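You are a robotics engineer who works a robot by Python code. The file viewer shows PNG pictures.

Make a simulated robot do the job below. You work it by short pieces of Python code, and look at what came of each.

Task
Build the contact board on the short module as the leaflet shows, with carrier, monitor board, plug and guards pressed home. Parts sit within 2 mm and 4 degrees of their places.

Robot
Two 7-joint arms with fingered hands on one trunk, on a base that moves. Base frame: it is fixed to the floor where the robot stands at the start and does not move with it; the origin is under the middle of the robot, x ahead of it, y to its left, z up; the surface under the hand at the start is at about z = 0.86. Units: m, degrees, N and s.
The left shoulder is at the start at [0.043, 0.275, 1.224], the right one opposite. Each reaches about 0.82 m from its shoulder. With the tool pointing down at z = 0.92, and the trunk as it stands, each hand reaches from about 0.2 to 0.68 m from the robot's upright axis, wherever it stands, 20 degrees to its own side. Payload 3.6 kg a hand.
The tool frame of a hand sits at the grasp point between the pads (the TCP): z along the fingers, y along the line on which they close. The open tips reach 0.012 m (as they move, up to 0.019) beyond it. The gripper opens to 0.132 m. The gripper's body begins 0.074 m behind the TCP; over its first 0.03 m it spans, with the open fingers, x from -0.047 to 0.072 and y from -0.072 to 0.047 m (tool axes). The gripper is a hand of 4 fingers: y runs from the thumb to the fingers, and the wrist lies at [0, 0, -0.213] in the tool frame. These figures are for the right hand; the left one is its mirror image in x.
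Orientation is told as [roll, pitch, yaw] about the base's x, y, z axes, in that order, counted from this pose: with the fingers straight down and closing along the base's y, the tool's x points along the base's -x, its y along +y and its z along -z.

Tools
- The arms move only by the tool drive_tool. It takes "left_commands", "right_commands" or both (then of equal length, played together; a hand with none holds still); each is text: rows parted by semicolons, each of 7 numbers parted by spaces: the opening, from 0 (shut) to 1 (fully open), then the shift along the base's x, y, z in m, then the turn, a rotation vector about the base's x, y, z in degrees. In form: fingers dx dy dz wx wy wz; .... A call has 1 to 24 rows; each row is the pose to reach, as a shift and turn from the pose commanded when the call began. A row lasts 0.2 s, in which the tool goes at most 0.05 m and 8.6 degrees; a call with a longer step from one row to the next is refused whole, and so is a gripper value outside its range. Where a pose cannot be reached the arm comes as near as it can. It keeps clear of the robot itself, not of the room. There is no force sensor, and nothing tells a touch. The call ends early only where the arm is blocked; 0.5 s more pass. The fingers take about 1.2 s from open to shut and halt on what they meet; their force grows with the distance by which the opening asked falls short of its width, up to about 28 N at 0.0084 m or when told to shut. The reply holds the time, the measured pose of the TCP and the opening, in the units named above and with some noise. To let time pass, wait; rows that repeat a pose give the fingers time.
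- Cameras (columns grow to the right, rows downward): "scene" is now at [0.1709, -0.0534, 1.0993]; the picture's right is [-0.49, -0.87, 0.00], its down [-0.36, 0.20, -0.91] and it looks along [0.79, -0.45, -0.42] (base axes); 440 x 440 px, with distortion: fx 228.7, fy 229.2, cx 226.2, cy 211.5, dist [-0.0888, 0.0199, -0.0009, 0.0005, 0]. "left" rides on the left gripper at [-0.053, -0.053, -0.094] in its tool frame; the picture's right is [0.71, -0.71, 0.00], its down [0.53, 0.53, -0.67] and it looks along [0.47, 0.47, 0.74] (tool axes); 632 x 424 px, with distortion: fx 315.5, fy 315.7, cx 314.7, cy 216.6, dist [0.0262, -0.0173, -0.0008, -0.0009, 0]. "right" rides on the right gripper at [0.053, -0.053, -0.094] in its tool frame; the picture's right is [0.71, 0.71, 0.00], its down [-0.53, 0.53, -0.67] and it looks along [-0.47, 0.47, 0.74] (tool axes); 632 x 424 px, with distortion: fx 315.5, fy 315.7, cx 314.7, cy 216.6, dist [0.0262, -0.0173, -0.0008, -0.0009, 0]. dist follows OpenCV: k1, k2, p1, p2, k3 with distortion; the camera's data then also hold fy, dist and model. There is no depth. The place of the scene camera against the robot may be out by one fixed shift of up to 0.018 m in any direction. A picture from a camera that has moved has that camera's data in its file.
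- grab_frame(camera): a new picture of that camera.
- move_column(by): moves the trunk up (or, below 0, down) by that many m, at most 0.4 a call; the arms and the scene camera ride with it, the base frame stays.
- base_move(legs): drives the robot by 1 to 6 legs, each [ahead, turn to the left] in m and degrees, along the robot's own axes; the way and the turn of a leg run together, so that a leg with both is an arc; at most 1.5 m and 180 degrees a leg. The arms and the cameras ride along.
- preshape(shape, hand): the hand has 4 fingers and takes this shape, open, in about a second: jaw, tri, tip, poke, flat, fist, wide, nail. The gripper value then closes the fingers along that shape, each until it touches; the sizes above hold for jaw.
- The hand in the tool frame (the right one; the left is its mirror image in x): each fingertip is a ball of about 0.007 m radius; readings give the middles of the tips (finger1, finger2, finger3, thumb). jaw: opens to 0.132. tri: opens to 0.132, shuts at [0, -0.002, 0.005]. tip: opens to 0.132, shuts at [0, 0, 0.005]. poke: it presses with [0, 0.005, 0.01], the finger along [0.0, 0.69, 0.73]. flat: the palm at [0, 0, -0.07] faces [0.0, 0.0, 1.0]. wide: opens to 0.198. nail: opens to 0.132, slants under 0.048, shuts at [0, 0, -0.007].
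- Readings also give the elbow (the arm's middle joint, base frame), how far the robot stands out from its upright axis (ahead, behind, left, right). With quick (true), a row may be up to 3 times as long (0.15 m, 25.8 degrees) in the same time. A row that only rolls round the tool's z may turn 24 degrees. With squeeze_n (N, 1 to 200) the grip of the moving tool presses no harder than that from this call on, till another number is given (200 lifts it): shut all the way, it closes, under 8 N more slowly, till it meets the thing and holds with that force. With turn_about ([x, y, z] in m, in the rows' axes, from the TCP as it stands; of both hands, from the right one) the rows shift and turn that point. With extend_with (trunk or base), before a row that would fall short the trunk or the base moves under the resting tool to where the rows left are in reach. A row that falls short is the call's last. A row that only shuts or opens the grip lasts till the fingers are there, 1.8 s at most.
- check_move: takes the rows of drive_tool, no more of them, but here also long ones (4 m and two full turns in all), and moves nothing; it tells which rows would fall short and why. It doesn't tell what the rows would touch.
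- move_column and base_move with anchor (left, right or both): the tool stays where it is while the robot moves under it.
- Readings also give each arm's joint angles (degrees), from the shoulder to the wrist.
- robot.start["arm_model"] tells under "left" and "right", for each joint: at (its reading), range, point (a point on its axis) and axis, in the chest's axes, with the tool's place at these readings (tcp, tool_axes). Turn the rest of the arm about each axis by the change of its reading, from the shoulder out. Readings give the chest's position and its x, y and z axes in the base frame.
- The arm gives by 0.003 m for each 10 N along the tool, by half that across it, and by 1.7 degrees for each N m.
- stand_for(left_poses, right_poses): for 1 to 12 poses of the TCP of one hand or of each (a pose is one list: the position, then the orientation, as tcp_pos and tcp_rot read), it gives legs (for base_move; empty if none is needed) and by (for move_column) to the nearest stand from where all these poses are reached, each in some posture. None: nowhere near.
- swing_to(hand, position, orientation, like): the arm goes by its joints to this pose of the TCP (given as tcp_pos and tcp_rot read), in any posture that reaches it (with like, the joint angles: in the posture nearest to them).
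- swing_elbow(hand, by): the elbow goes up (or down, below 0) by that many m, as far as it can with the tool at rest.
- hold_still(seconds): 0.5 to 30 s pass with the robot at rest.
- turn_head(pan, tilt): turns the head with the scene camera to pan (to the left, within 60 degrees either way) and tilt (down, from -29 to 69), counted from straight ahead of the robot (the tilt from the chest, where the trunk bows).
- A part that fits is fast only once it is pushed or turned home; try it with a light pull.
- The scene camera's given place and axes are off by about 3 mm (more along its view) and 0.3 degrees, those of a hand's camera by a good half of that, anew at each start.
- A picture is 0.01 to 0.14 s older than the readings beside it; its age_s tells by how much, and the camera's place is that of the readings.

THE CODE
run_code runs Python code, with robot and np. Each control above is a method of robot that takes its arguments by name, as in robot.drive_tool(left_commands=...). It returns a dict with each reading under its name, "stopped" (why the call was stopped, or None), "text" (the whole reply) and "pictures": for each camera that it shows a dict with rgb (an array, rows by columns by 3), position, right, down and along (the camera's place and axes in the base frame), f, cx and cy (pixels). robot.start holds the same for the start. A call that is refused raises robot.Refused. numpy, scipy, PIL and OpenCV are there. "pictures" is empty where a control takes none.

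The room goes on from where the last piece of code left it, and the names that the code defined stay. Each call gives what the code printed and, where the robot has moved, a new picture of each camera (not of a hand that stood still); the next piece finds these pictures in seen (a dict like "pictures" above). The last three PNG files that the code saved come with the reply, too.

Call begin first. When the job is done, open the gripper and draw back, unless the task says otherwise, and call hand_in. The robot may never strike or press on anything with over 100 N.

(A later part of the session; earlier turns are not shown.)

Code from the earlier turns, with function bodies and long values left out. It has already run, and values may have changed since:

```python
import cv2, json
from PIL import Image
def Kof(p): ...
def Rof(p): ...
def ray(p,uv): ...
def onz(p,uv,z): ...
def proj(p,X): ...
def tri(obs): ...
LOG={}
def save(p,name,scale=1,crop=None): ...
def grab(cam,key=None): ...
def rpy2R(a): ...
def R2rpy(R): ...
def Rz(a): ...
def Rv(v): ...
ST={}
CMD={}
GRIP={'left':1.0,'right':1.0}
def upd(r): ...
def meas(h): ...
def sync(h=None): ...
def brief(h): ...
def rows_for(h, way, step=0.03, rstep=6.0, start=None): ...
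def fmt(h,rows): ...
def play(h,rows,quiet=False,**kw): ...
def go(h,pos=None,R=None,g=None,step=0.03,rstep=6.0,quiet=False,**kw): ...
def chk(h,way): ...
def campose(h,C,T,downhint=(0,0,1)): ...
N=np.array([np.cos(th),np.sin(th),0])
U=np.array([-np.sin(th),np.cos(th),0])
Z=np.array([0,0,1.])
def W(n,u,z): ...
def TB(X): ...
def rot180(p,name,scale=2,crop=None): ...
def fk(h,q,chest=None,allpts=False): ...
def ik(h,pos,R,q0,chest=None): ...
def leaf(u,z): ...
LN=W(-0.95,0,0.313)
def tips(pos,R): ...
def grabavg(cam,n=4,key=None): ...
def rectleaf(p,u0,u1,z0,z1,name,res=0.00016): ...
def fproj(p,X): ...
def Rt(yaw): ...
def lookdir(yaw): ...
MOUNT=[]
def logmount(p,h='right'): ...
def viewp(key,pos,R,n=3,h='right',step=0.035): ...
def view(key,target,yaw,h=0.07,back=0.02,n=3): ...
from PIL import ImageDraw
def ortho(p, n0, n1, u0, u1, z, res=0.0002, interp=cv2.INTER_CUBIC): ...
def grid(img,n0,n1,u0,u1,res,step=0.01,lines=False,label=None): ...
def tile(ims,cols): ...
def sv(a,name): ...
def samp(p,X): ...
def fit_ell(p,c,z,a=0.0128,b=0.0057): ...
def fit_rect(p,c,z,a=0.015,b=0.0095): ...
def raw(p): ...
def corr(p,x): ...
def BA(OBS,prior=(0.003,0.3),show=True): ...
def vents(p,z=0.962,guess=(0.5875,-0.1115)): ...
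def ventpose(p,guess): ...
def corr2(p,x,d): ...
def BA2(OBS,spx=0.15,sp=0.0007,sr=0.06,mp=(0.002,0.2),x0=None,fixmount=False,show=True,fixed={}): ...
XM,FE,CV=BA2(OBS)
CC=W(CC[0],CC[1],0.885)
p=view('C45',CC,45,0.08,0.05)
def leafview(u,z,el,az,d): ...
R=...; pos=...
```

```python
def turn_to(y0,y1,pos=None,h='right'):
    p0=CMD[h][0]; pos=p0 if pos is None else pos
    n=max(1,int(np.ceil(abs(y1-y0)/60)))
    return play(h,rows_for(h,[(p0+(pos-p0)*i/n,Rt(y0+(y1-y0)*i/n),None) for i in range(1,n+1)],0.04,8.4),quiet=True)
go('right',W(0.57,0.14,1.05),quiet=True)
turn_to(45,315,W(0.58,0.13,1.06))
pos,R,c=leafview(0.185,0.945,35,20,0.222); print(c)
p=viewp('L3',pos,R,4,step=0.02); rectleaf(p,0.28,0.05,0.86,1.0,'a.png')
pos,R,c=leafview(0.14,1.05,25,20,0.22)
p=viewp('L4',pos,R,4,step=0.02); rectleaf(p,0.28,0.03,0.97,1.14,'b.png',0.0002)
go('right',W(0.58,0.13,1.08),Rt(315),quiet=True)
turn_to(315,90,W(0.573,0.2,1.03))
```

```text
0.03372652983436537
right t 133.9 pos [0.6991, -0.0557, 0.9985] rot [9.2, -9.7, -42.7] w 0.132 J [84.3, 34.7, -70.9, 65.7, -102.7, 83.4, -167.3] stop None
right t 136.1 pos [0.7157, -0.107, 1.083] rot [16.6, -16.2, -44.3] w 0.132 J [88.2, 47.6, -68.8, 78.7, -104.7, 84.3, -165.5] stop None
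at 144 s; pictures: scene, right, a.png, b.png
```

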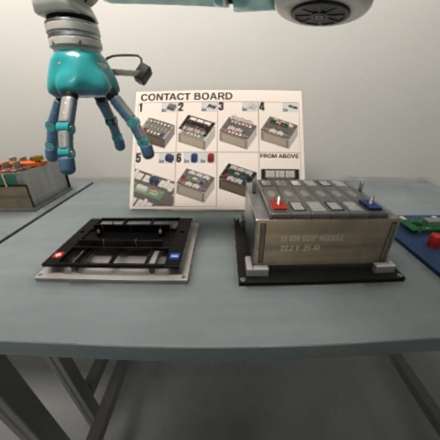

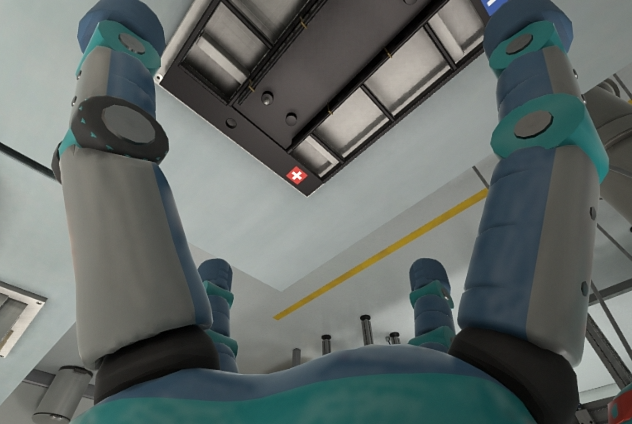

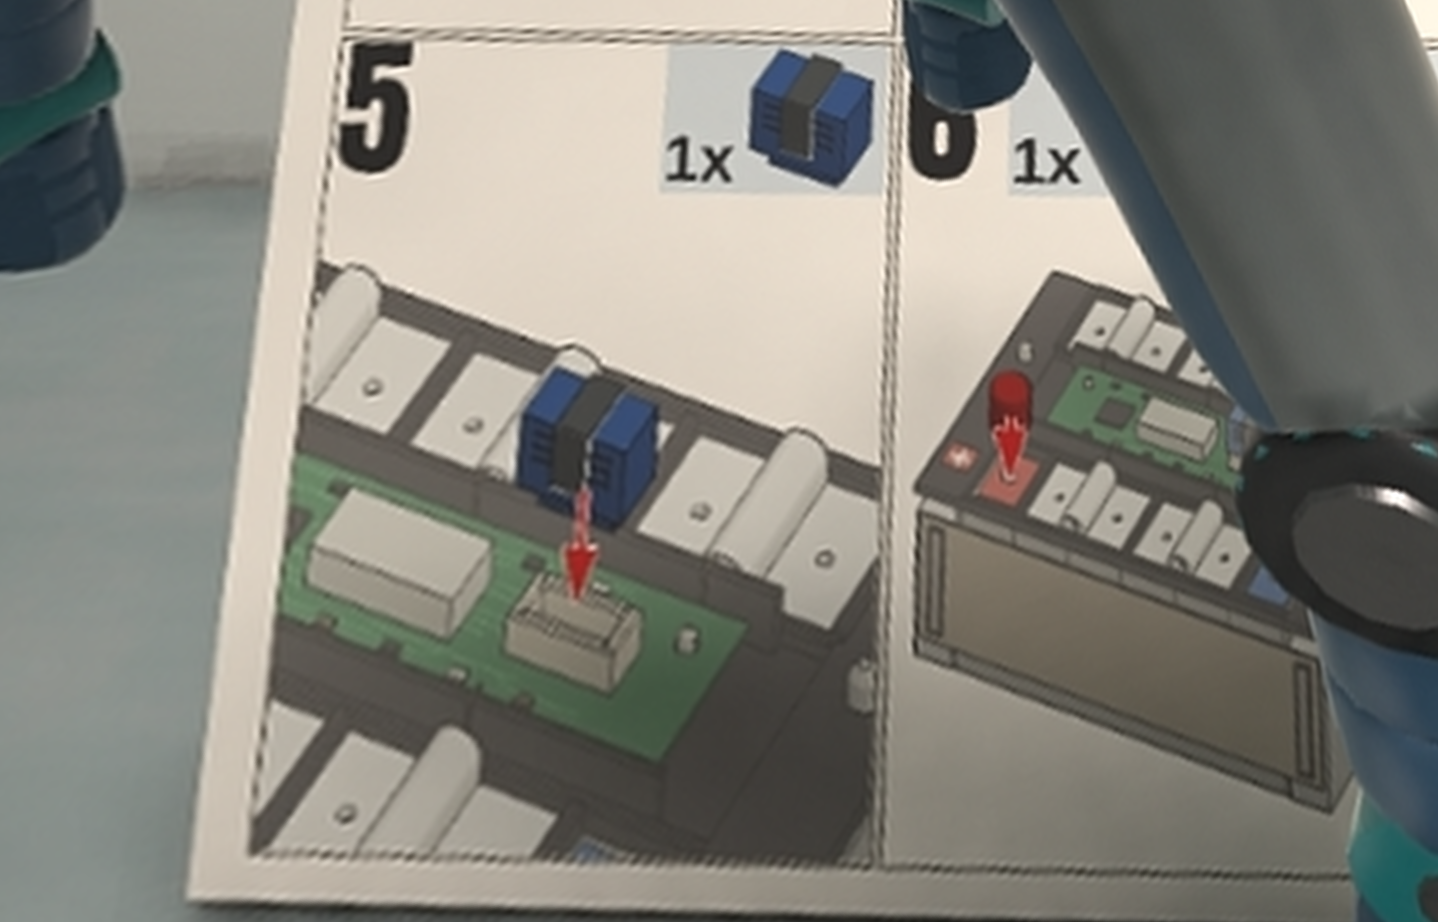

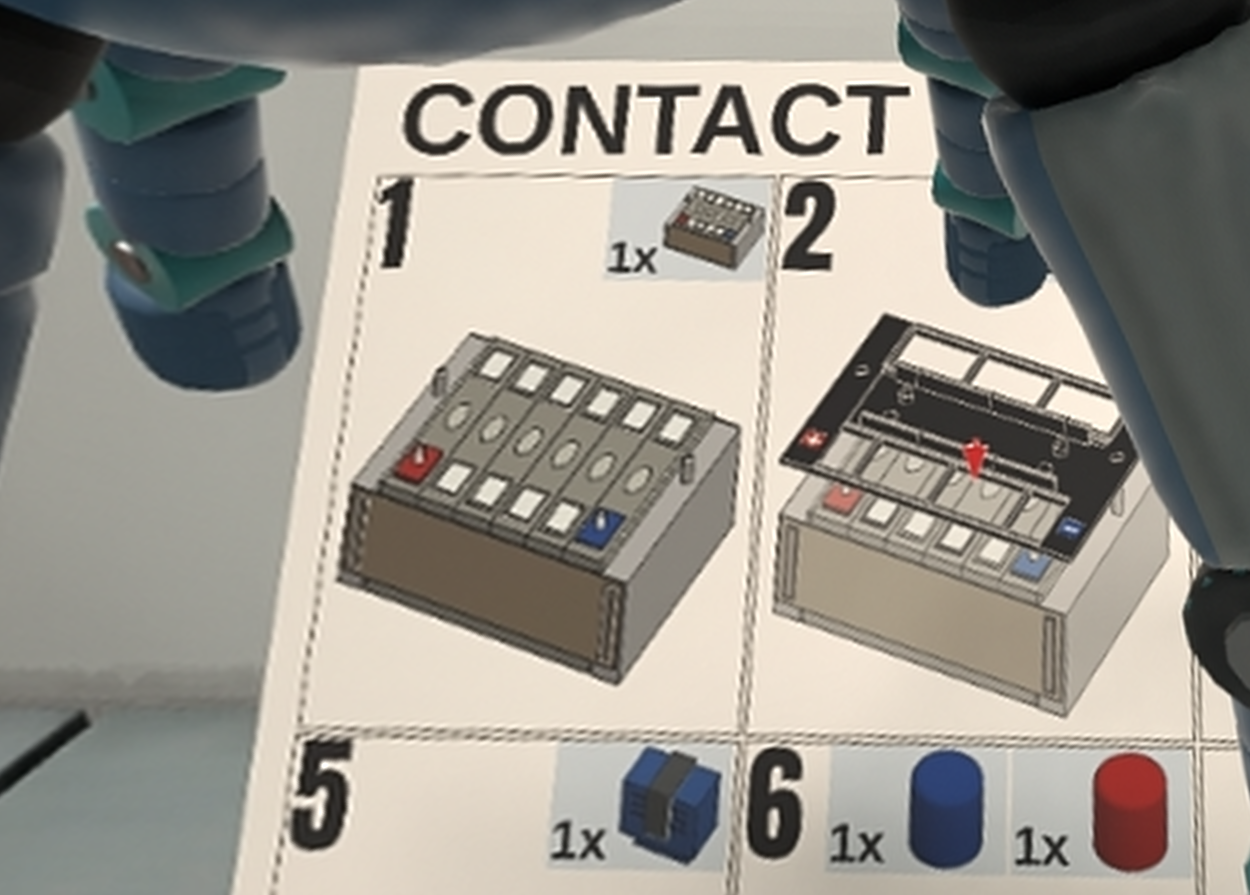

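```python
LOG['C90b']=seen['right']
def px2(x,y,s=2): return np.array([(x+0.5)/s-0.5,(y+0.5)/s-0.5])
def cv(k): return CV[k] if k in CV else corr(LOG[k],XM)
pk={'CT1':dict(holeL=(443,298),holeR=(927,296),plus=(454,478),minus=(912,476),pinL=(535,319),pinR=(838,318),postL=(542,381),postR=(829,380),cBL=(404,146),cBR=(972,141),cFL=(430,534),cFR=(937,530),w1=(540,279),w2=(688,279),w3=(839,279),w4=(616,420),w5=(759,420)),
'C135':dict(holeL=(388,272),plus=(438,449),minus=(936,446),pinL=(510,309),pinR=(889,308),postL=(524,361),postR=(863,359),cFL=(422,491)),
'C45':dict(holeL=(585,512),plus=(757,512),pinL=(600,462),pinR=(582,141),postL=(665,449),postR=(678,130),cFL=(812,528),cBL=(456,528),w1=(561,469),w2=(546,342),w3=(523,155),w4=(712,410),w5=(728,257)),
'MT1':dict(mpL=(360,225),mpR=(933,218),stL=(452,438),stR=(840,436)),
'MT2':dict(mpL=(775,57),mpR=(756,607),stL=(547,146),stR=(562,545)),
'M0':dict(mpL=(729,511),stL=(851,372),stR=(508,12)),
'M180':dict(mpR=(936,397),stL=(380,215),stR=(716,470)),
'M270':dict(mpL=(973,231),mpR=(553,531),stL=(742,109),stR=(440,408)),
'M90':dict(stL=(567,471),stR=(912,202))}
names=[]
for d in pk.values():
    for n in d:
        if n not in names: names.append(n)
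PT={}
for n in names:
    ob=[(cv(k),px2(*d[n])) for k,d in pk.items() if n in d]
    if len(ob)>1: X,e=tri(ob); PT[n]=X; print(n,(TB(X)*1000).round(1),np.round(e,1))
def gam(a,g=0.5): return (255*(a/255.)**g).astype(np.uint8)
zc=PT['plus'][2]
B=(0.485,0.675,0.085,0.32)
sv(grid(gam(ortho(cv('CT1'),*B,zc,0.0002)),*B,0.0002,0.01),'a.png')
im=Image.fromarray(gam(LOG['C135']['rgb'])).crop((170,20,490,260)).resize((1280,960),Image.LANCZOS);im.save('b.png')
im=Image.fromarray(gam(LOG['C90']['rgb'])).crop((160,0,490,290)).resize((1320,1160),Image.LANCZOS);im.save('c.png')
```

```text
holeL [595.5 276.9 885.6] [1.  1.5 0.3]
plus [524.7 276.5 886.5] [1.  1.  0.1]
minus [525.8  92.4 886.2] [0.7 0.8]
pinL [587.8 240.9 893.2] [1.2 1.5 0.2]
pinR [588.4 129.4 894.8] [0.3 1.3 1.1]
postL [564.  240.2 886.6] [0.7 1.3 0.7]
postR [564.6 129.  887.1] [0.1 1.3 1.5]
cBL [650.1 288.5 884.5] [0.9 0.7]
cFL [500.1 288.2 884.9] [1.1 1.  0.6]
w1 [601.7 238.7 899. ] [0.8 0.7]
w2 [602.  185.6 898.3] [0.4 0.5]
w3 [602.1 131.6 899.2] [0. 0.]
w4 [550.3 211.7 898.8] [0.8 0.9]
w5 [550.4 158.  899.1] [0.7 0.9]
mpL [606.8 -32.9 975.8] [0.2 0.6 0.8 0.7]
mpR [ 608.3 -217.2  975.5] [0.9 0.5 0.9 1.3]
stL [536.5 -58.3 977.4] [0.3 0.2 0.1 0.5 0.7 0.4]
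stR [ 536.8 -192.1  976.5] [0.8 0.7 0.9 0.3 0.8 0.3]
at 144 s; pictures: a.png, b.png, c.png
```

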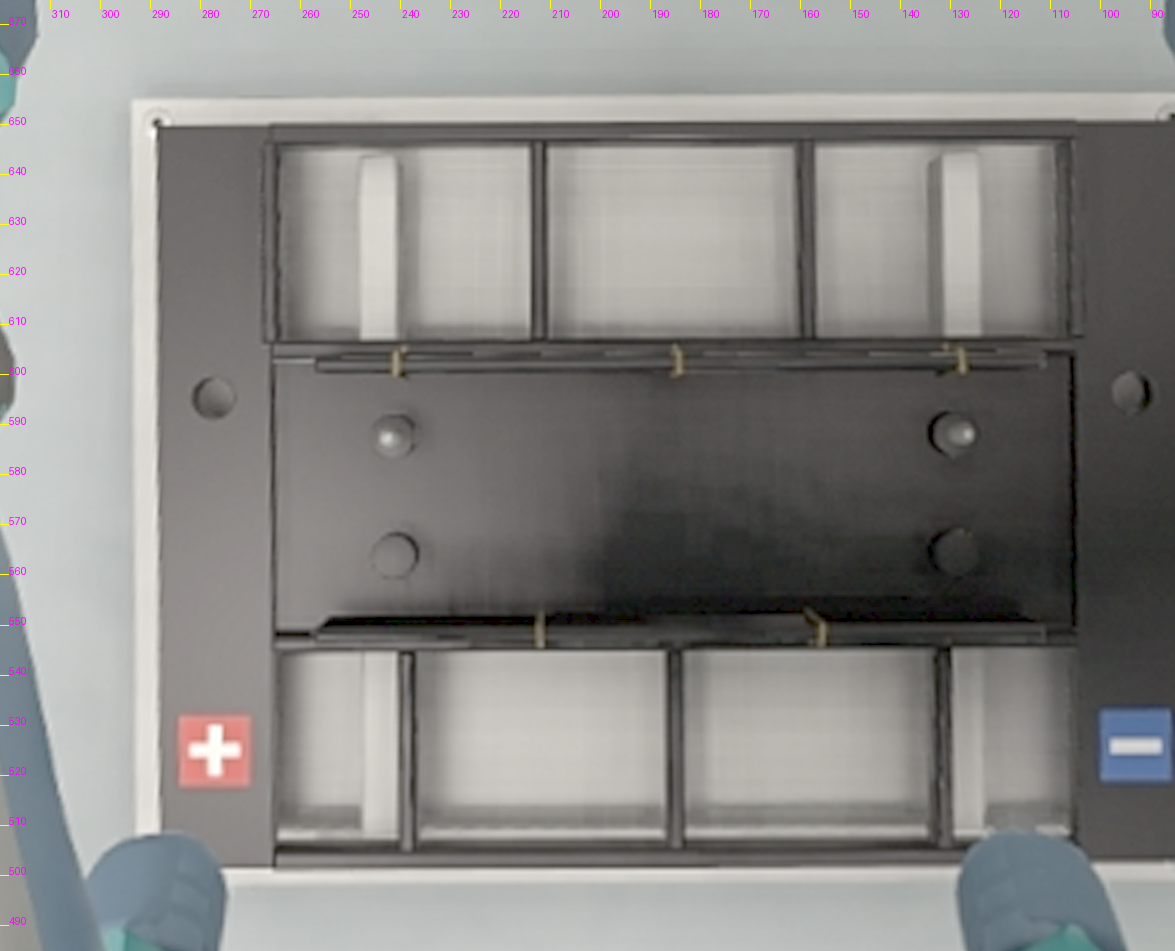

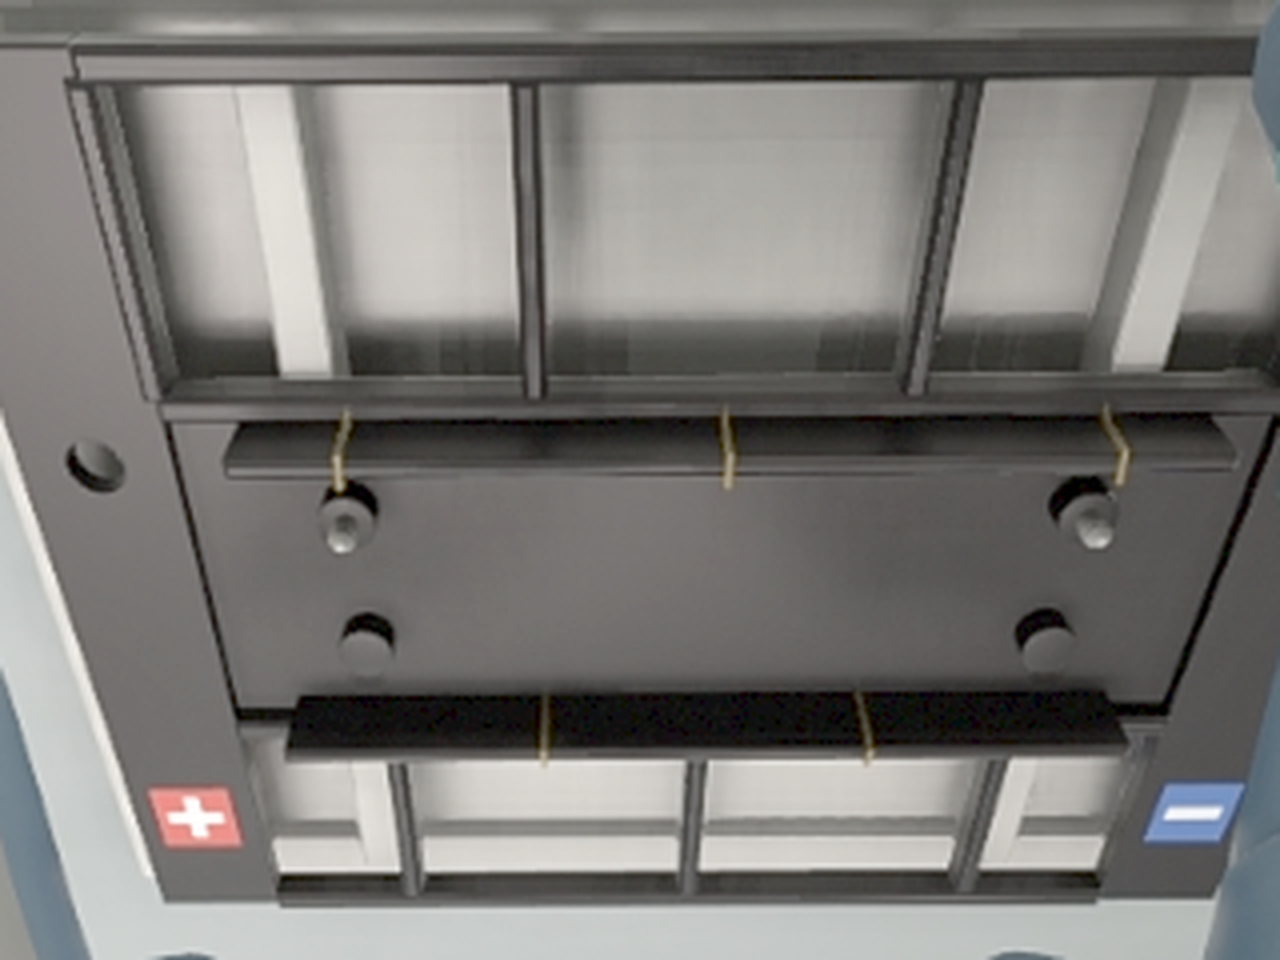

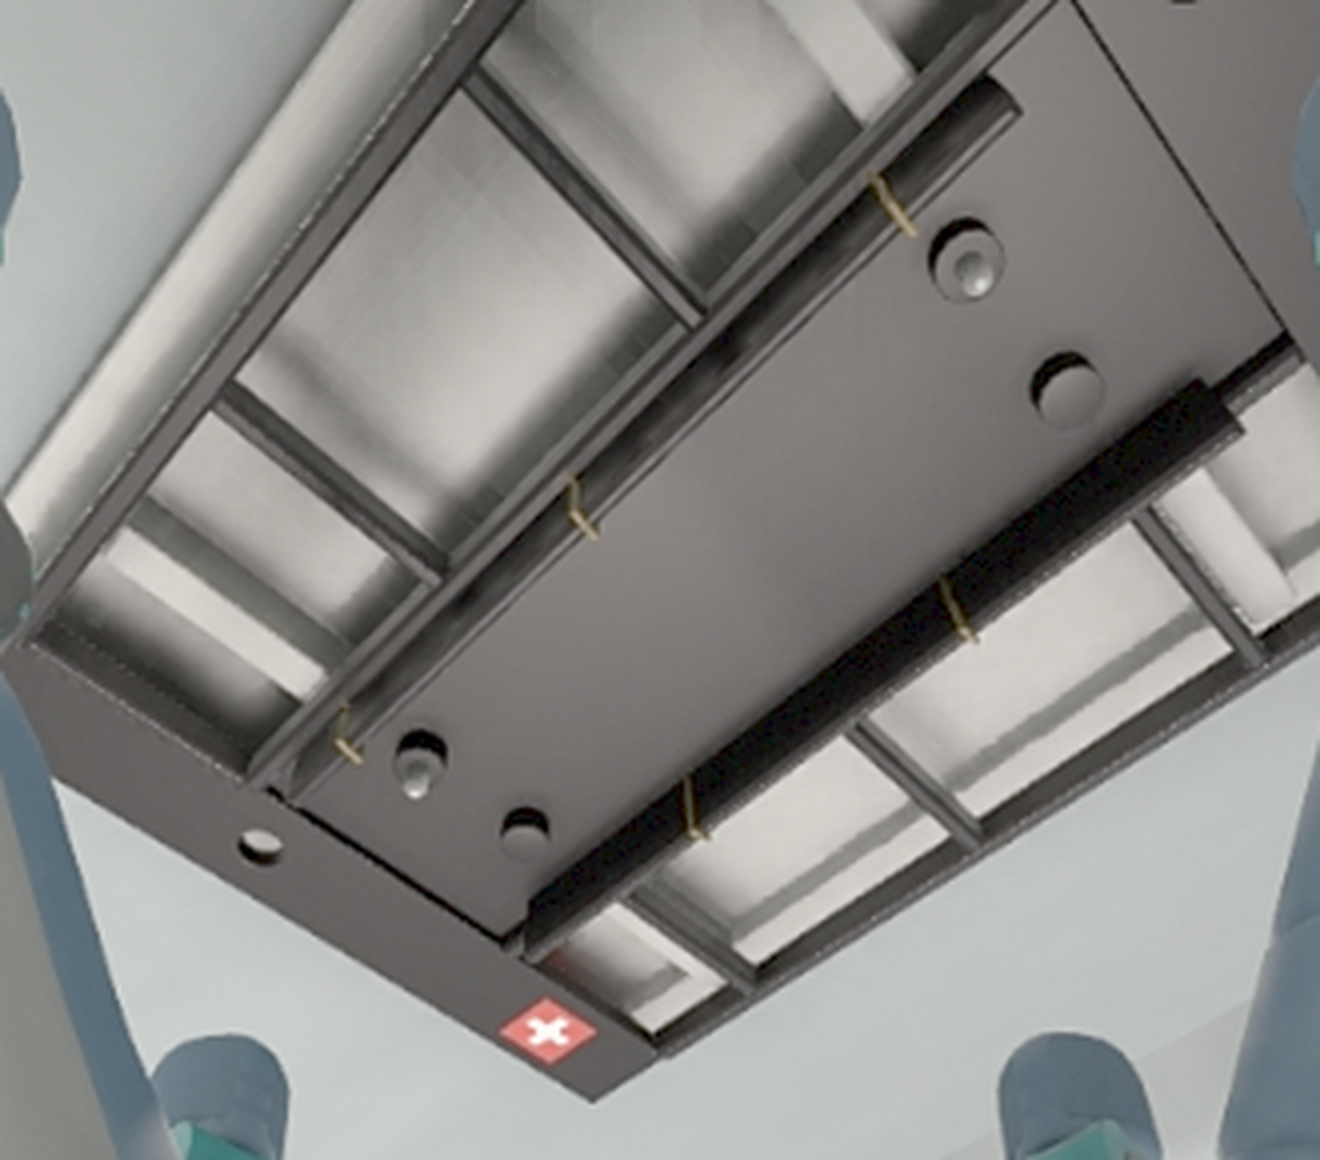

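```python
print(TB(seen['scene']['position']))
go('right',W(0.43,0.0,1.04),Rt(90),quiet=True)
upd(robot.turn_head(pan=-30,tilt=5))
def grip(g,h='right',**kw):
    ok=play(h,[(CMD[h][0],CMD[h][1],g)],quiet=True,**kw)
    print('grip',g,'t',ST['time'],'w',ST[h+'_grip_width'],ST[h+'_fingertips']); return ok
ims=[];ims2=[]
for shape,gs in [('jaw',[0.62,0.42]),('tri',[0.15]),('tip',[0.42,0.08]),('nail',[0.1]),('poke',[1.0]),('fist',[1.0])]:
    r=upd(robot.preshape(shape=shape,hand='right')); GRIP['right']=1.0
    print(shape,ST['right_grip_width'],ST['right_fingertips'],ST['right_tcp_pos'])
    for g in gs:
        if g<1: grip(g)
        a=grab('scene');b=grab('right','F_%s_%g'%(shape,g))
        ims.append(np.array(Image.fromarray(a['rgb']).crop((100,80,340,320)).resize((360,360),Image.LANCZOS))); ims2.append(cv2.resize(b['rgb'],(474,318),interpolation=cv2.INTER_AREA))
sv(tile(ims,4),'a.png');sv(tile(ims2,3),'b.png')
```

```text
[0.2436 0.0279 1.0973]
jaw 0.132 [[0.072, -0.0002, 0.005], [-0.0001, 0.0716, 0.005], [-0.0716, -0.0001, 0.0052], [0.0001, -0.0727, 0.0051]] [0.4122, -0.1281, 1.0405]
grip 0.62 t 150.0 w 0.0812 [[0.0472, -0.0004, 0.0052], [-0.0003, 0.0473, 0.0046], [-0.0471, 0.0001, 0.0049], [0.0003, -0.0479, 0.0044]]
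grip 0.42 t 151.2 w 0.0547 [[0.0337, -0.0008, 0.0052], [0.0001, 0.0344, 0.004], [-0.0338, 0.0006, 0.0051], [-0.0001, -0.0338, 0.0042]]
tri 0.1247 [[0.0715, 0.0003, 0.0054], [-0.0001, 0.0712, 0.0059], [-0.0724, 0.0, 0.0063], [0.0006, -0.0705, 0.0056]] [0.4123, -0.1281, 1.0405]
grip 0.15 t 154.7 w 0.0194 [[0.0152, 0.0002, 0.0042], [0.0007, 0.0163, 0.0049], [-0.0158, -0.0002, 0.0051], [0.0006, -0.0171, 0.0049]]
tip 0.1241 [[0.0916, 0.0004, -0.0049], [0.0003, 0.0714, 0.0062], [-0.0928, -0.0008, -0.0053], [0.0, -0.0716, 0.0048]] [0.4122, -0.1282, 1.0405]
grip 0.42 t 157.7 w 0.0549 [[0.0941, 0.0008, -0.007], [0.0003, 0.034, 0.0052], [-0.0943, -0.0004, -0.0072], [-0.0006, -0.0354, 0.0047]]
grip 0.08 t 159.3 w 0.0105 [[0.0958, -0.0001, -0.0081], [-0.0002, 0.0061, 0.0035], [-0.0961, -0.0002, -0.0095], [0.0003, -0.0085, 0.0023]]
nail 0.1268 [[0.0958, -0.0001, -0.0081], [-0.0004, 0.0709, 0.0058], [-0.0961, -0.0002, -0.0095], [0.0006, -0.0714, 0.0062]] [0.4122, -0.1282, 1.0405]
grip 0.1 t 163.3 w 0.0115 [[0.0931, -0.0006, -0.007], [-0.0005, 0.0084, -0.0091], [-0.0928, -0.0002, -0.0077], [-0.0001, -0.0117, -0.0085]]
poke 0.0 [[0.0164, 0.0003, -0.0256], [0.0006, 0.0167, -0.0259], [-0.0165, 0.0, -0.0244], [-0.0003, 0.0036, 0.0039]] [0.4122, -0.1281, 1.0405]
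fist 0.0 [[0.0024, 0.0004, -0.0047], [0.0004, 0.007, -0.0012], [-0.0031, -0.0006, -0.0038], [-0.0006, 0.0071, -0.0139]] [0.4122, -0.1282, 1.0405]
at 167 s; pictures: scene, right, a.png, b.png
```

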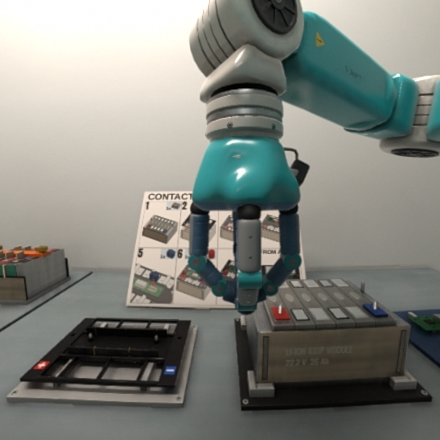

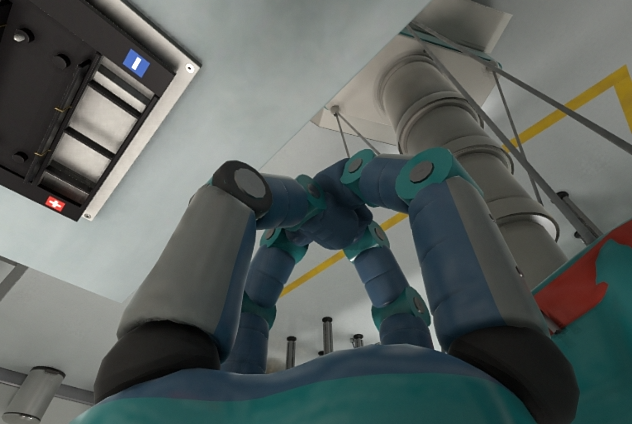

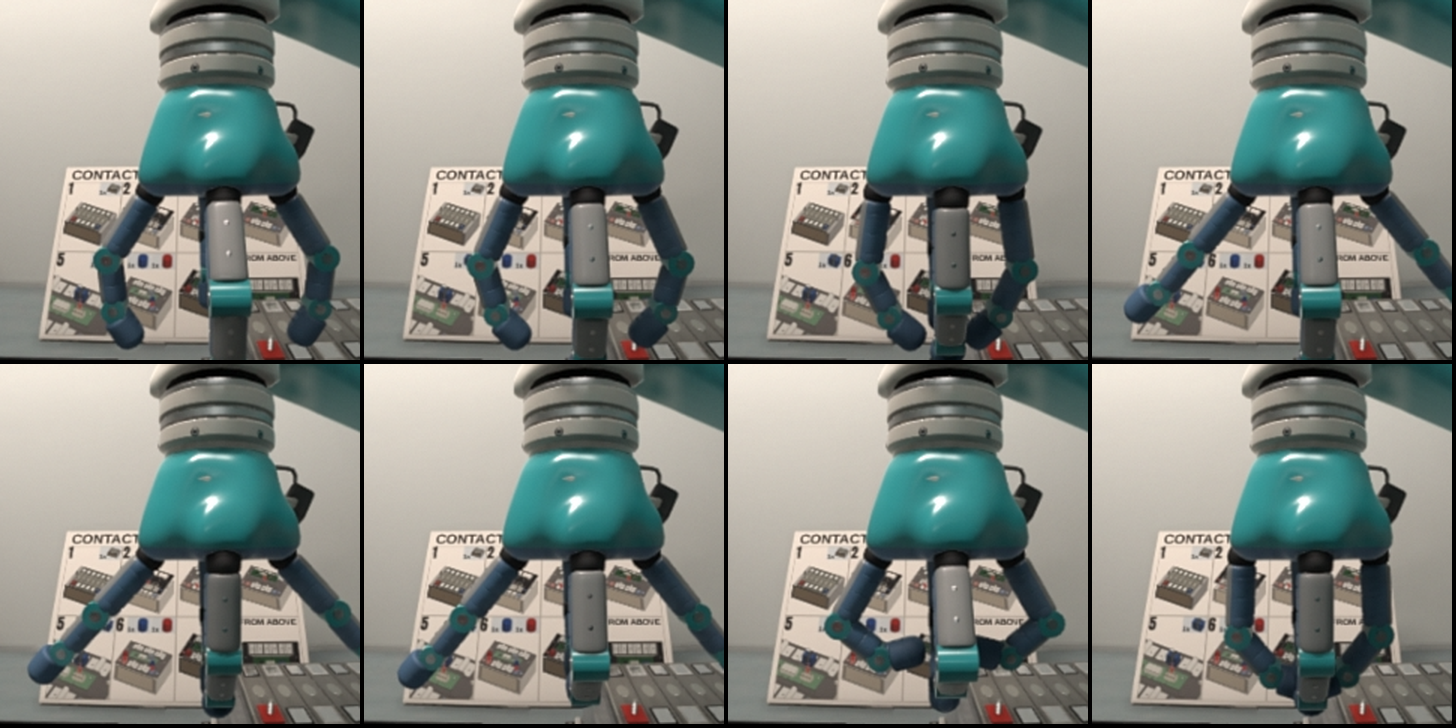

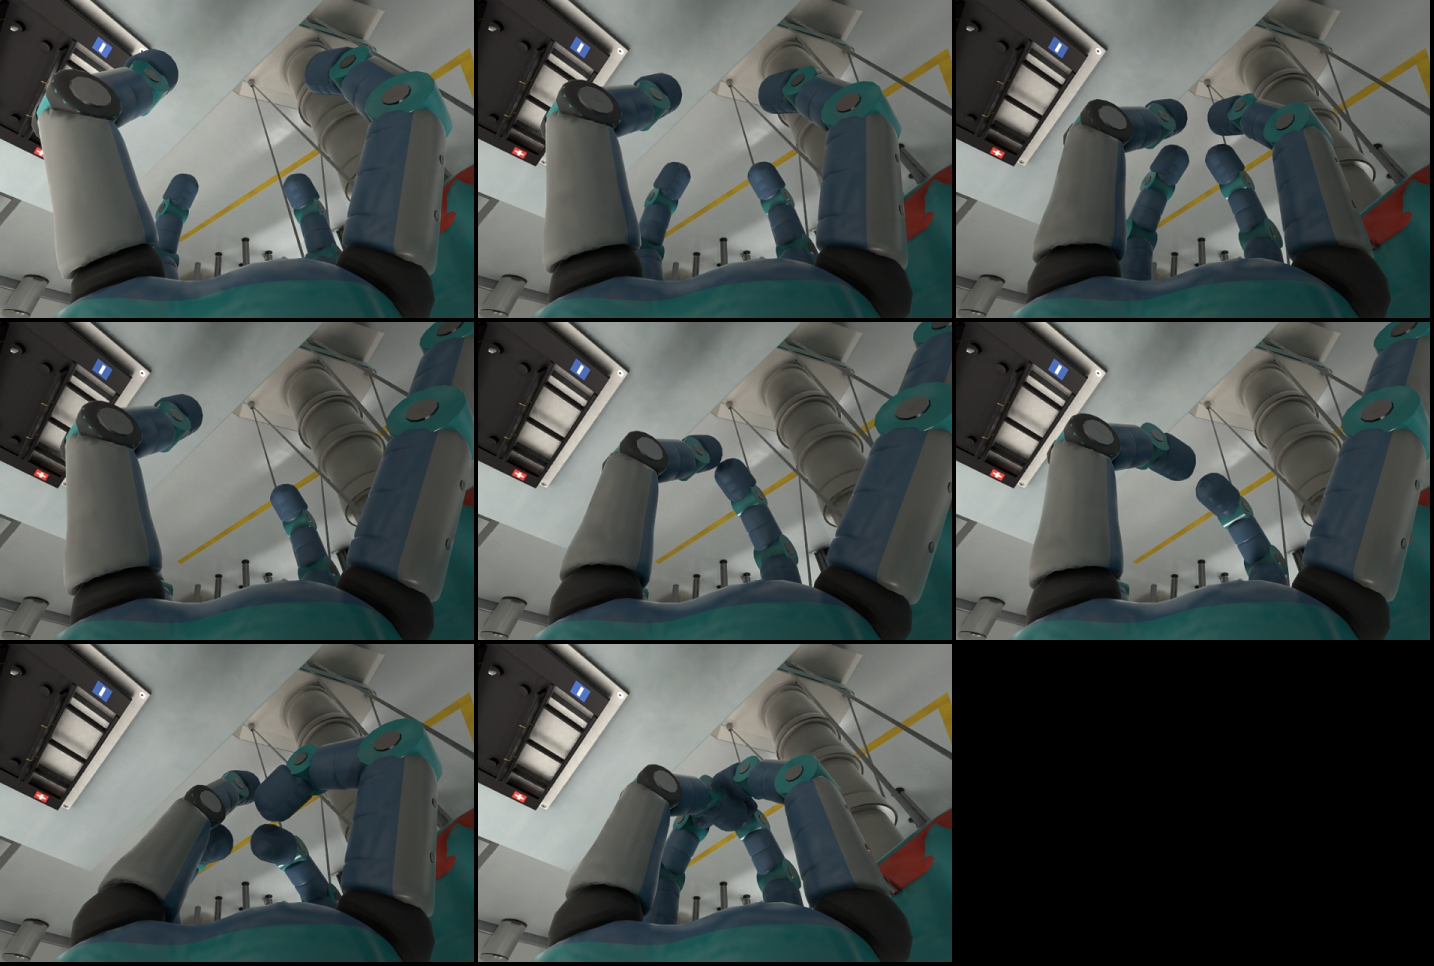

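```python
upd(robot.preshape(shape='jaw',hand='right')); GRIP['right']=1.0
upd(robot.turn_head(pan=-30,tilt=25))
def zoom(p,c,r=20,s=10,g=0.6,marks=None,ry=None,ticks=True):
    ry=ry or r
    x0=int(round(c[0]))-r;y0=int(round(c[1]))-ry
    im=Image.fromarray(gam(p['rgb'],g)).crop((x0,y0,x0+2*r,y0+2*ry)).resize((2*r*s,2*ry*s),Image.BICUBIC); d=ImageDraw.Draw(im)
    st=5 if s>=8 else (10 if s>=4 else 20)
    if ticks:
        for x in range(x0,x0+2*r):
            if x%st==0: d.line([((x-x0+.5)*s,0),((x-x0+.5)*s,6)],fill=(255,255,0)); d.text(((x-x0+.5)*s-8,7),str(x),fill=(255,0,255))
        for y in range(y0,y0+2*ry):
            if y%st==0: d.line([(0,(y-y0+.5)*s),(6,(y-y0+.5)*s)],fill=(255,255,0)); d.text((8,(y-y0+.5)*s-5),str(y),fill=(255,0,255))
    for m in (marks or []):
        col=(0,255,0)
        if isinstance(m,tuple): m,col=m
        m=np.array(m); q=[((x-x0+.5)*s,(y-y0+.5)*s) for x,y in m.reshape(-1,2)]
        if len(q)==1: x,y=q[0]; d.line([(x-4,y),(x+4,y)],fill=col);d.line([(x,y-4),(x,y+4)],fill=col)
        else: d.line(q,fill=col)
    return np.array(im)
def circ(c,r,n=33): 
    t=np.linspace(0,2*np.pi,n); return np.array(c)+r*(np.cos(t)[:,None]*N+np.sin(t)[:,None]*U)
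ims=[]
for k,n in [('M45','mpL'),('M135','mpL'),('MT1','mpL'),('MT2','mpL'),('M225','mpR'),('M180','mpR'),('M90','stR'),('M180','stL')]:
    p=cv(k);X=PT[n]
    ims.append(zoom(p,fproj(p,X-Z*0.008)[0],21,8,0.8,[fproj(p,X)]))
sv(tile(ims,4),'a.png')
p=cv('C45'); sv(zoom(p,(325,215),110,6,0.45,ry=60),'b.png')
p=cv('C180'); sv(zoom(p,(320,140),160,4,0.45,ry=135),'c.png')
```

```text
at 169 s; pictures: scene, right, a.png, b.png, c.png
```

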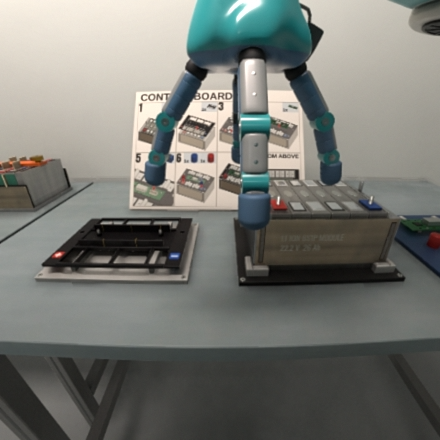

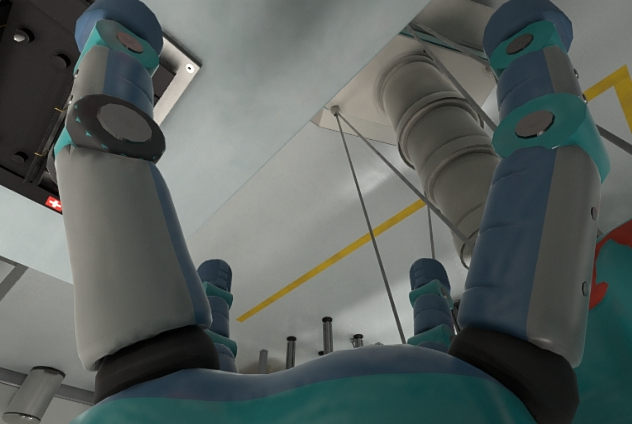

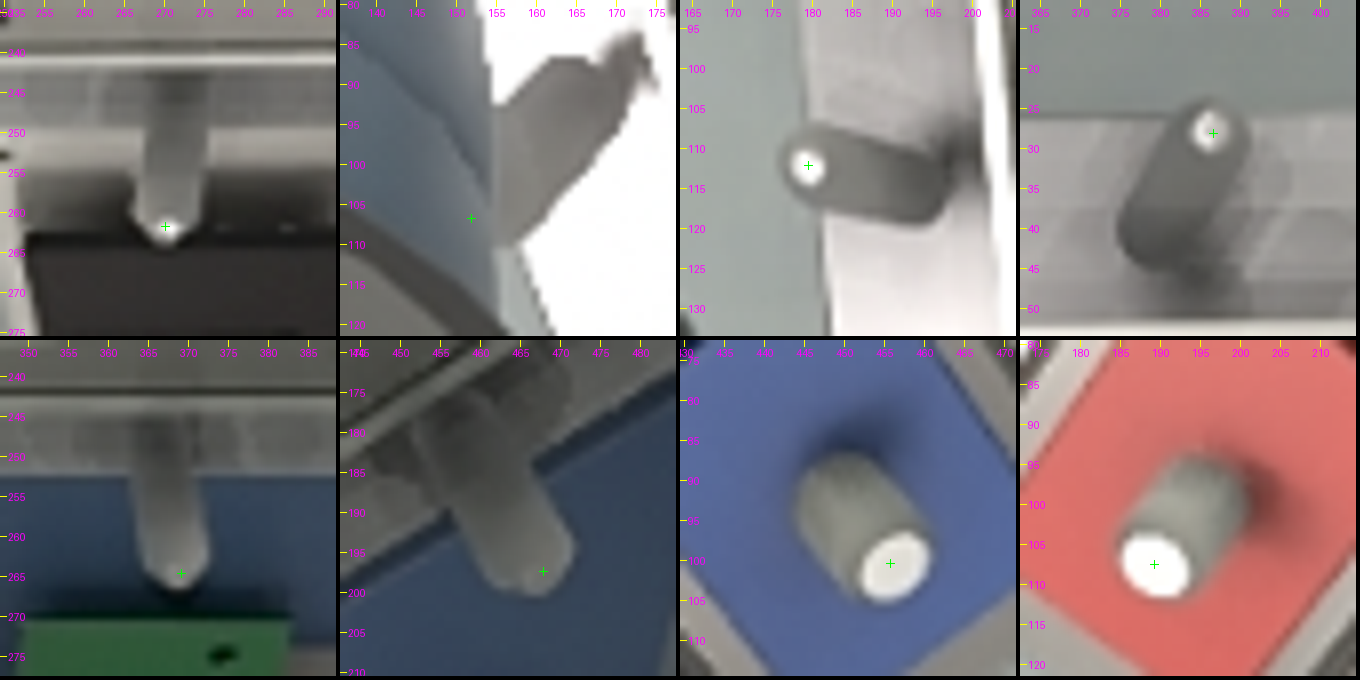

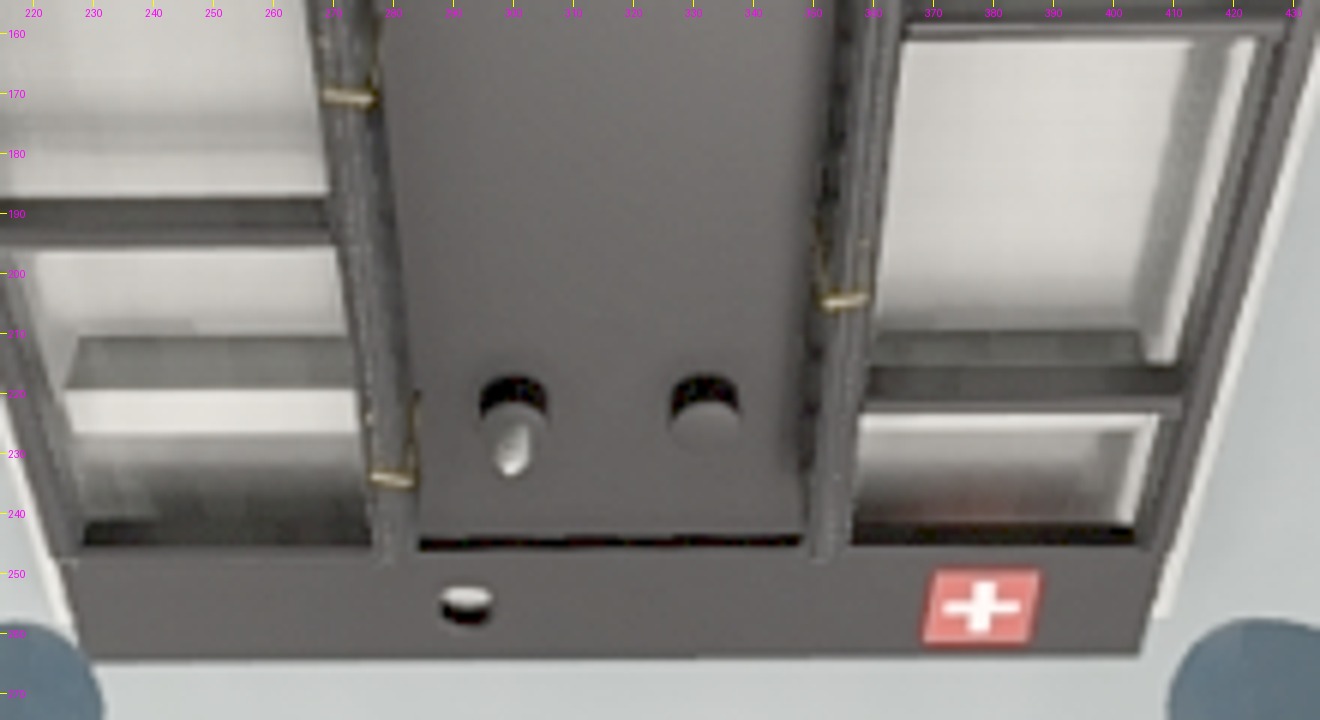

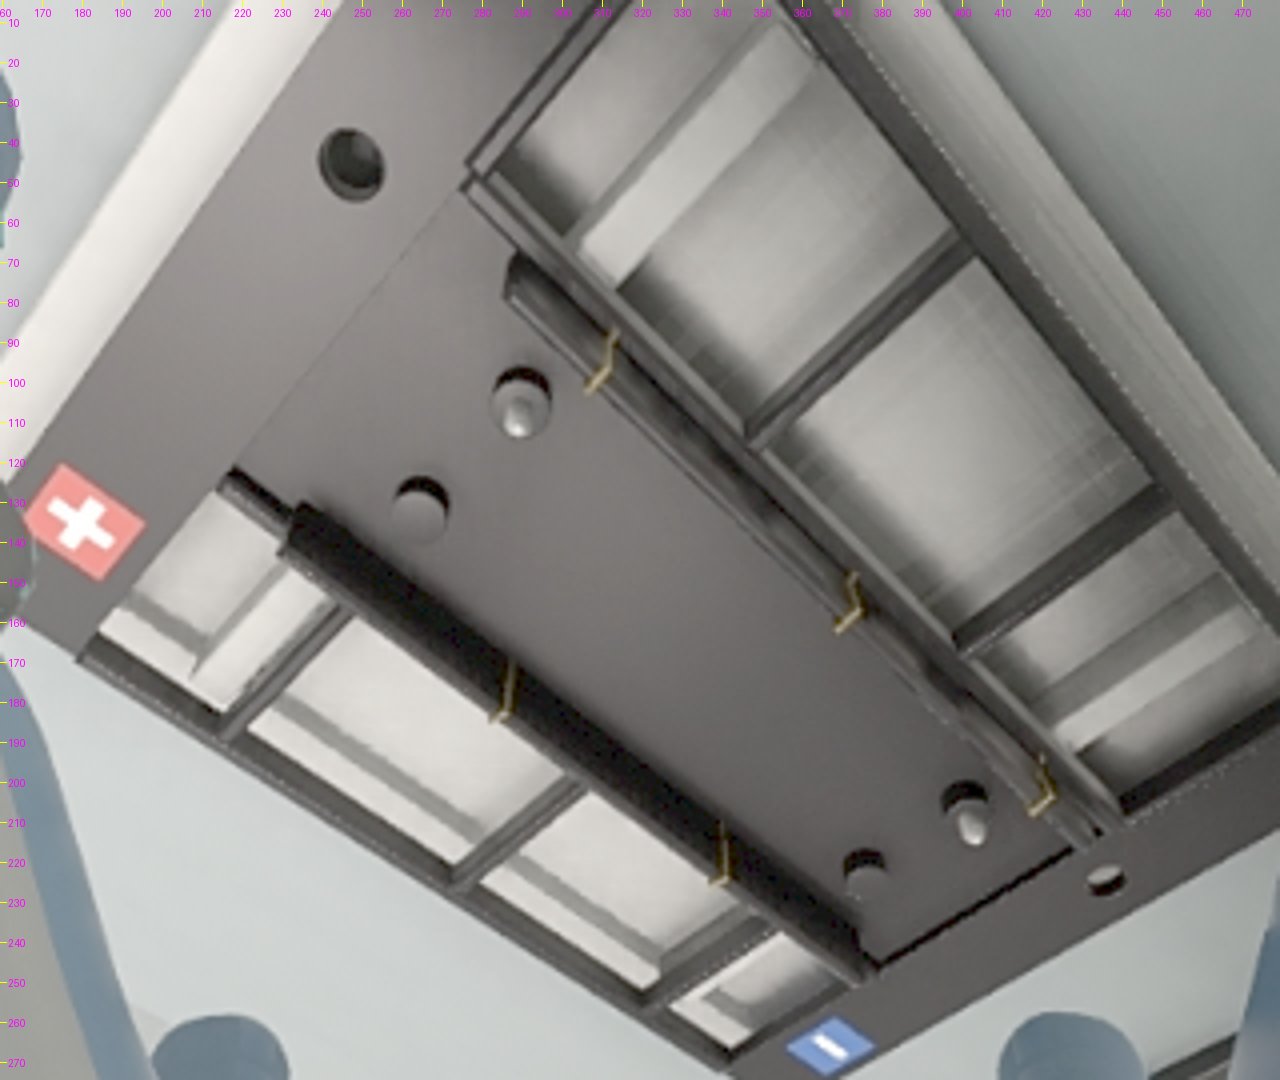

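```python
TH=-16.84
th=np.radians(TH); N=np.array([np.cos(th),np.sin(th),0]);U=np.array([-np.sin(th),np.cos(th),0])
MC=np.mean([FE['e%d'%i] for i in range(6)],0); print(TB(MC),TB(FE['e0']),TB(FE['e5']))
CC=np.mean([PT[k] for k in('pinL','pinR','postL','postR')],0); CC[2]=0.8862; print(TB(CC))
for k in PT: print(k,((TB(PT[k]-(MC if k[:2] in('mp','st') else CC)))*1000).round(1),end='; ')
print()
mt=np.mean([m[1] for m in MOUNT],0); mR=np.mean([m[2] for m in MOUNT],0); print(len(MOUNT),mt,mR)
al=np.arctan2(np.hypot(mR[0,2],mR[1,2]),mR[2,2]); print(np.degrees(al))
s2=np.sqrt(.5); aa=np.array([-s2*np.sin(al),s2*np.sin(al),np.cos(al)]); rr=np.array([s2,s2,0]); RM=np.array([rr,np.cross(aa,rr),aa]).T
TM=np.array([0.0532,-0.0532,-0.094])
def toolpose(p):   # tool pose from the reported camera pose
    C,Rc=raw(p); R=Rc@RM.T; return C-R@TM,R
go('right',MC+Z*0.06,Rt(135),g=0.3,quiet=True)
go('right',MC+Z*0.020,step=0.01,quiet=True)
errs=[]
for dz in [0.018,0.016,0.015,0.014,0.013,0.012,0.011,0.010]:
    go('right',MC+Z*dz,quiet=True); upd(robot.hold_still(seconds=0.5)); p=grab('right')
    ft=np.array(ST['right_fingertips'])
    print(dz,(TB(meas('right')[0]-MC)*1000).round(1),(TB(toolpose(p)[0]-MC)*1000).round(1),ft[:,2]*1000,np.hypot(ft[:,0],ft[:,1])*1000)
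    if dz==0.018: ft0=ft
    elif (ft0[:,2]-ft[:,2]).mean()>0.0006: break
go('right',MC+Z*0.05,step=0.01,quiet=True)
```

```text
[ 0.5866 -0.1287  0.9615] [ 0.5866 -0.0618  0.9616] [ 0.5866 -0.1956  0.9616]
[0.5774 0.1812 0.8862]
holeL [19.8 91.9 -0.6]; plus [-50.9  91.9   0.3]; minus [-51.  -92.1  -0. ]; pinL [11.9 56.   7. ]; pinR [ 11.8 -55.6   8.6]; postL [-11.9  55.4   0.4]; postR [-11.9 -55.8   0.9]; cBL [ 74.6 103.2  -1.7]; cFL [-75.5 103.8  -1.3]; w1 [25.9 53.7 12.8]; w2 [25.8  0.5 12.1]; w3 [ 25.6 -53.5  13. ]; w4 [-25.7  27.   12.6]; w5 [-25.9 -26.7  12.9]; mpL [20.  92.  14.2]; mpR [ 20.3 -92.3  14. ]; stL [-50.5  67.   15.9]; stR [-51.1 -66.8  14.9]; 
34 [ 0.0536 -0.0531 -0.0935] [[ 0.7072 -0.5259 -0.4725]
 [ 0.707   0.5264  0.4722]
 [ 0.0004 -0.668   0.7441]]
41.915613409345546
0.018 [ 0.1 -0.4 17.8] [-1.2  0.6 16.2] [4.9 4.8 5.2 4.7] [25.9069 26.3    26.3048 26.0069]
0.016 [ 2.4 -0.6 15.8] [ 0.8  0.9 14.6] [4.9 4.8 5.2 4.7] [25.9069 26.3    26.3048 26.0069]
0.015 [ 2.4 -0.6 15.9] [ 0.7  0.9 14.7] [4.9 4.8 5.2 4.7] [25.9069 26.3    26.3048 26.0069]
0.014 [ 2.2 -0.5 14.5] [ 0.3 -0.6 14.4] [4.9 4.8 5.2 4.7] [25.9069 26.3    26.3048 26.0069]
0.013 [ 2.  -0.  12.7] [ 0.7 -0.1 13.9] [4.9 4.8 5.2 4.7] [25.9069 26.3    26.3048 26.0069]
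0.012 [ 1.   0.8 13.6] [ 0.3  1.  12. ] [4.9 4.8 5.2 4.7] [25.9069 26.3    26.3048 26.0069]
0.011 [ 1.   1.  13.8] [ 0.2  1.1 12.2] [4.9 4.8 5.2 4.7] [25.9069 26.3    26.3048 26.0069]
0.01 [ 1.   0.8 13.9] [-0.5  0.5 13. ] [4.1 4.8 5.2 4.7] [27.103  26.3    26.3048 26.0069]
at 181 s; pictures: scene, right
```

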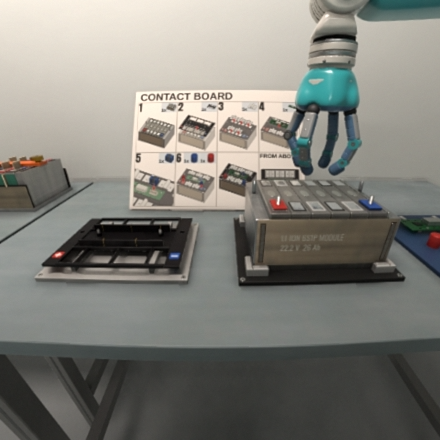

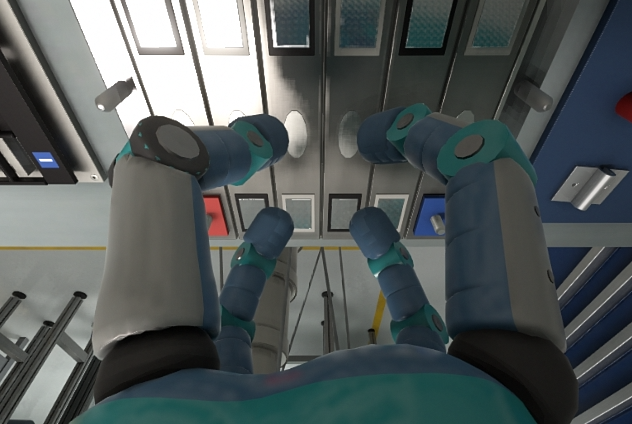

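```python
def Wd(n,u,z): return W(n,u,z)*1e-3
CARR=dict(holeL=(20,92.15,0),holeR=(20,-92.15,0),plus=(-51,92.15,0.1),minus=(-51,-92.15,0.1),pinL=(12,55.7,8),pinR=(12,-55.7,8),postL=(-12,55.7,0.6),postR=(-12,-55.7,0.6),w1=(25.8,53.6,12.7),w2=(25.8,0,12.7),w3=(25.8,-53.6,12.7),w4=(-25.8,26.8,12.7),w5=(-25.8,-26.8,12.7))
TBm=lambda: np.array([N,U,Z]).T
def obj(pose,pts):  # pose=(origin,Robj) ; pts in mm, object frame
    return pose[0]+np.array(pts,float).reshape(-1,3)*1e-3@pose[1].T
def rectp(a0,a1,b0,b1,z): return [(a0,b0,z),(a1,b0,z),(a1,b1,z),(a0,b1,z),(a0,b0,z)]
def circp(a,b,z,r): t=np.linspace(0,2*np.pi,25); return np.c_[a+r*np.cos(t),b+r*np.sin(t),z+0*t]
def dens(pts,n=8):
    pts=np.array(pts,float); return np.concatenate([np.linspace(a,b,n,endpoint=False) for a,b in zip(pts[:-1],pts[1:])]+[pts[-1:]])
def carrier_marks(p,pose):
    L=[circp(20,s*92.15,0,4.2) for s in(1,-1)]+[dens(rectp(-58,-44,s*85.15,s*99.15,0.1)) for s in(1,-1)]+[circp(a,s*55.7,0.6,4.5) for s in(1,-1) for a in(12,-12)]
    L+=[dens(rectp(s*24.5,s*27.5,-70,70,12.2)) for s in(1,-1)]+[dens(rectp(-74.5,74.5,-104,104,0))]
    L+=[[CARR[k]] for k in CARR]
    return [fproj(p,obj(pose,l)) for l in L]
def snap(key,n=3,cam='right',wait=0.5):
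    if wait: upd(robot.hold_still(seconds=wait))
    p=grabavg(cam,n,key); p['J']=ST[cam+'_joint angles']; p['tcp']=meas(cam); p['ft']=np.array(ST[cam+'_fingertips']); logmount(p,cam)
    return corr(p,XM) if cam=='right' else p
CP0=(CC.copy(),TBm())
go('right',MC+Z*0.08,g=0.72,quiet=True)
go('right',CC+Z*0.155,step=0.04,quiet=True)
go('right',CC+Z*0.035,step=0.025,quiet=True)
p=snap('G0'); print(TB(meas('right')[0]-CC)*1000,TB(toolpose(p)[0]-CC)*1000,ST['right_fingertips'])
sv(zoom(p,(316,212),316,2,0.55,carrier_marks(p,CP0),ry=212),'a.png')
```

```text
[ 0.9396  1.007  32.9   ] [-1.3201  0.5916 33.9472] [[0.0533, -0.0003, 0.0053], [0.0002, 0.0549, 0.0049], [-0.0544, -0.0008, 0.005], [0.0003, -0.0532, 0.0045]]
at 186 s; pictures: scene, right, a.png
```

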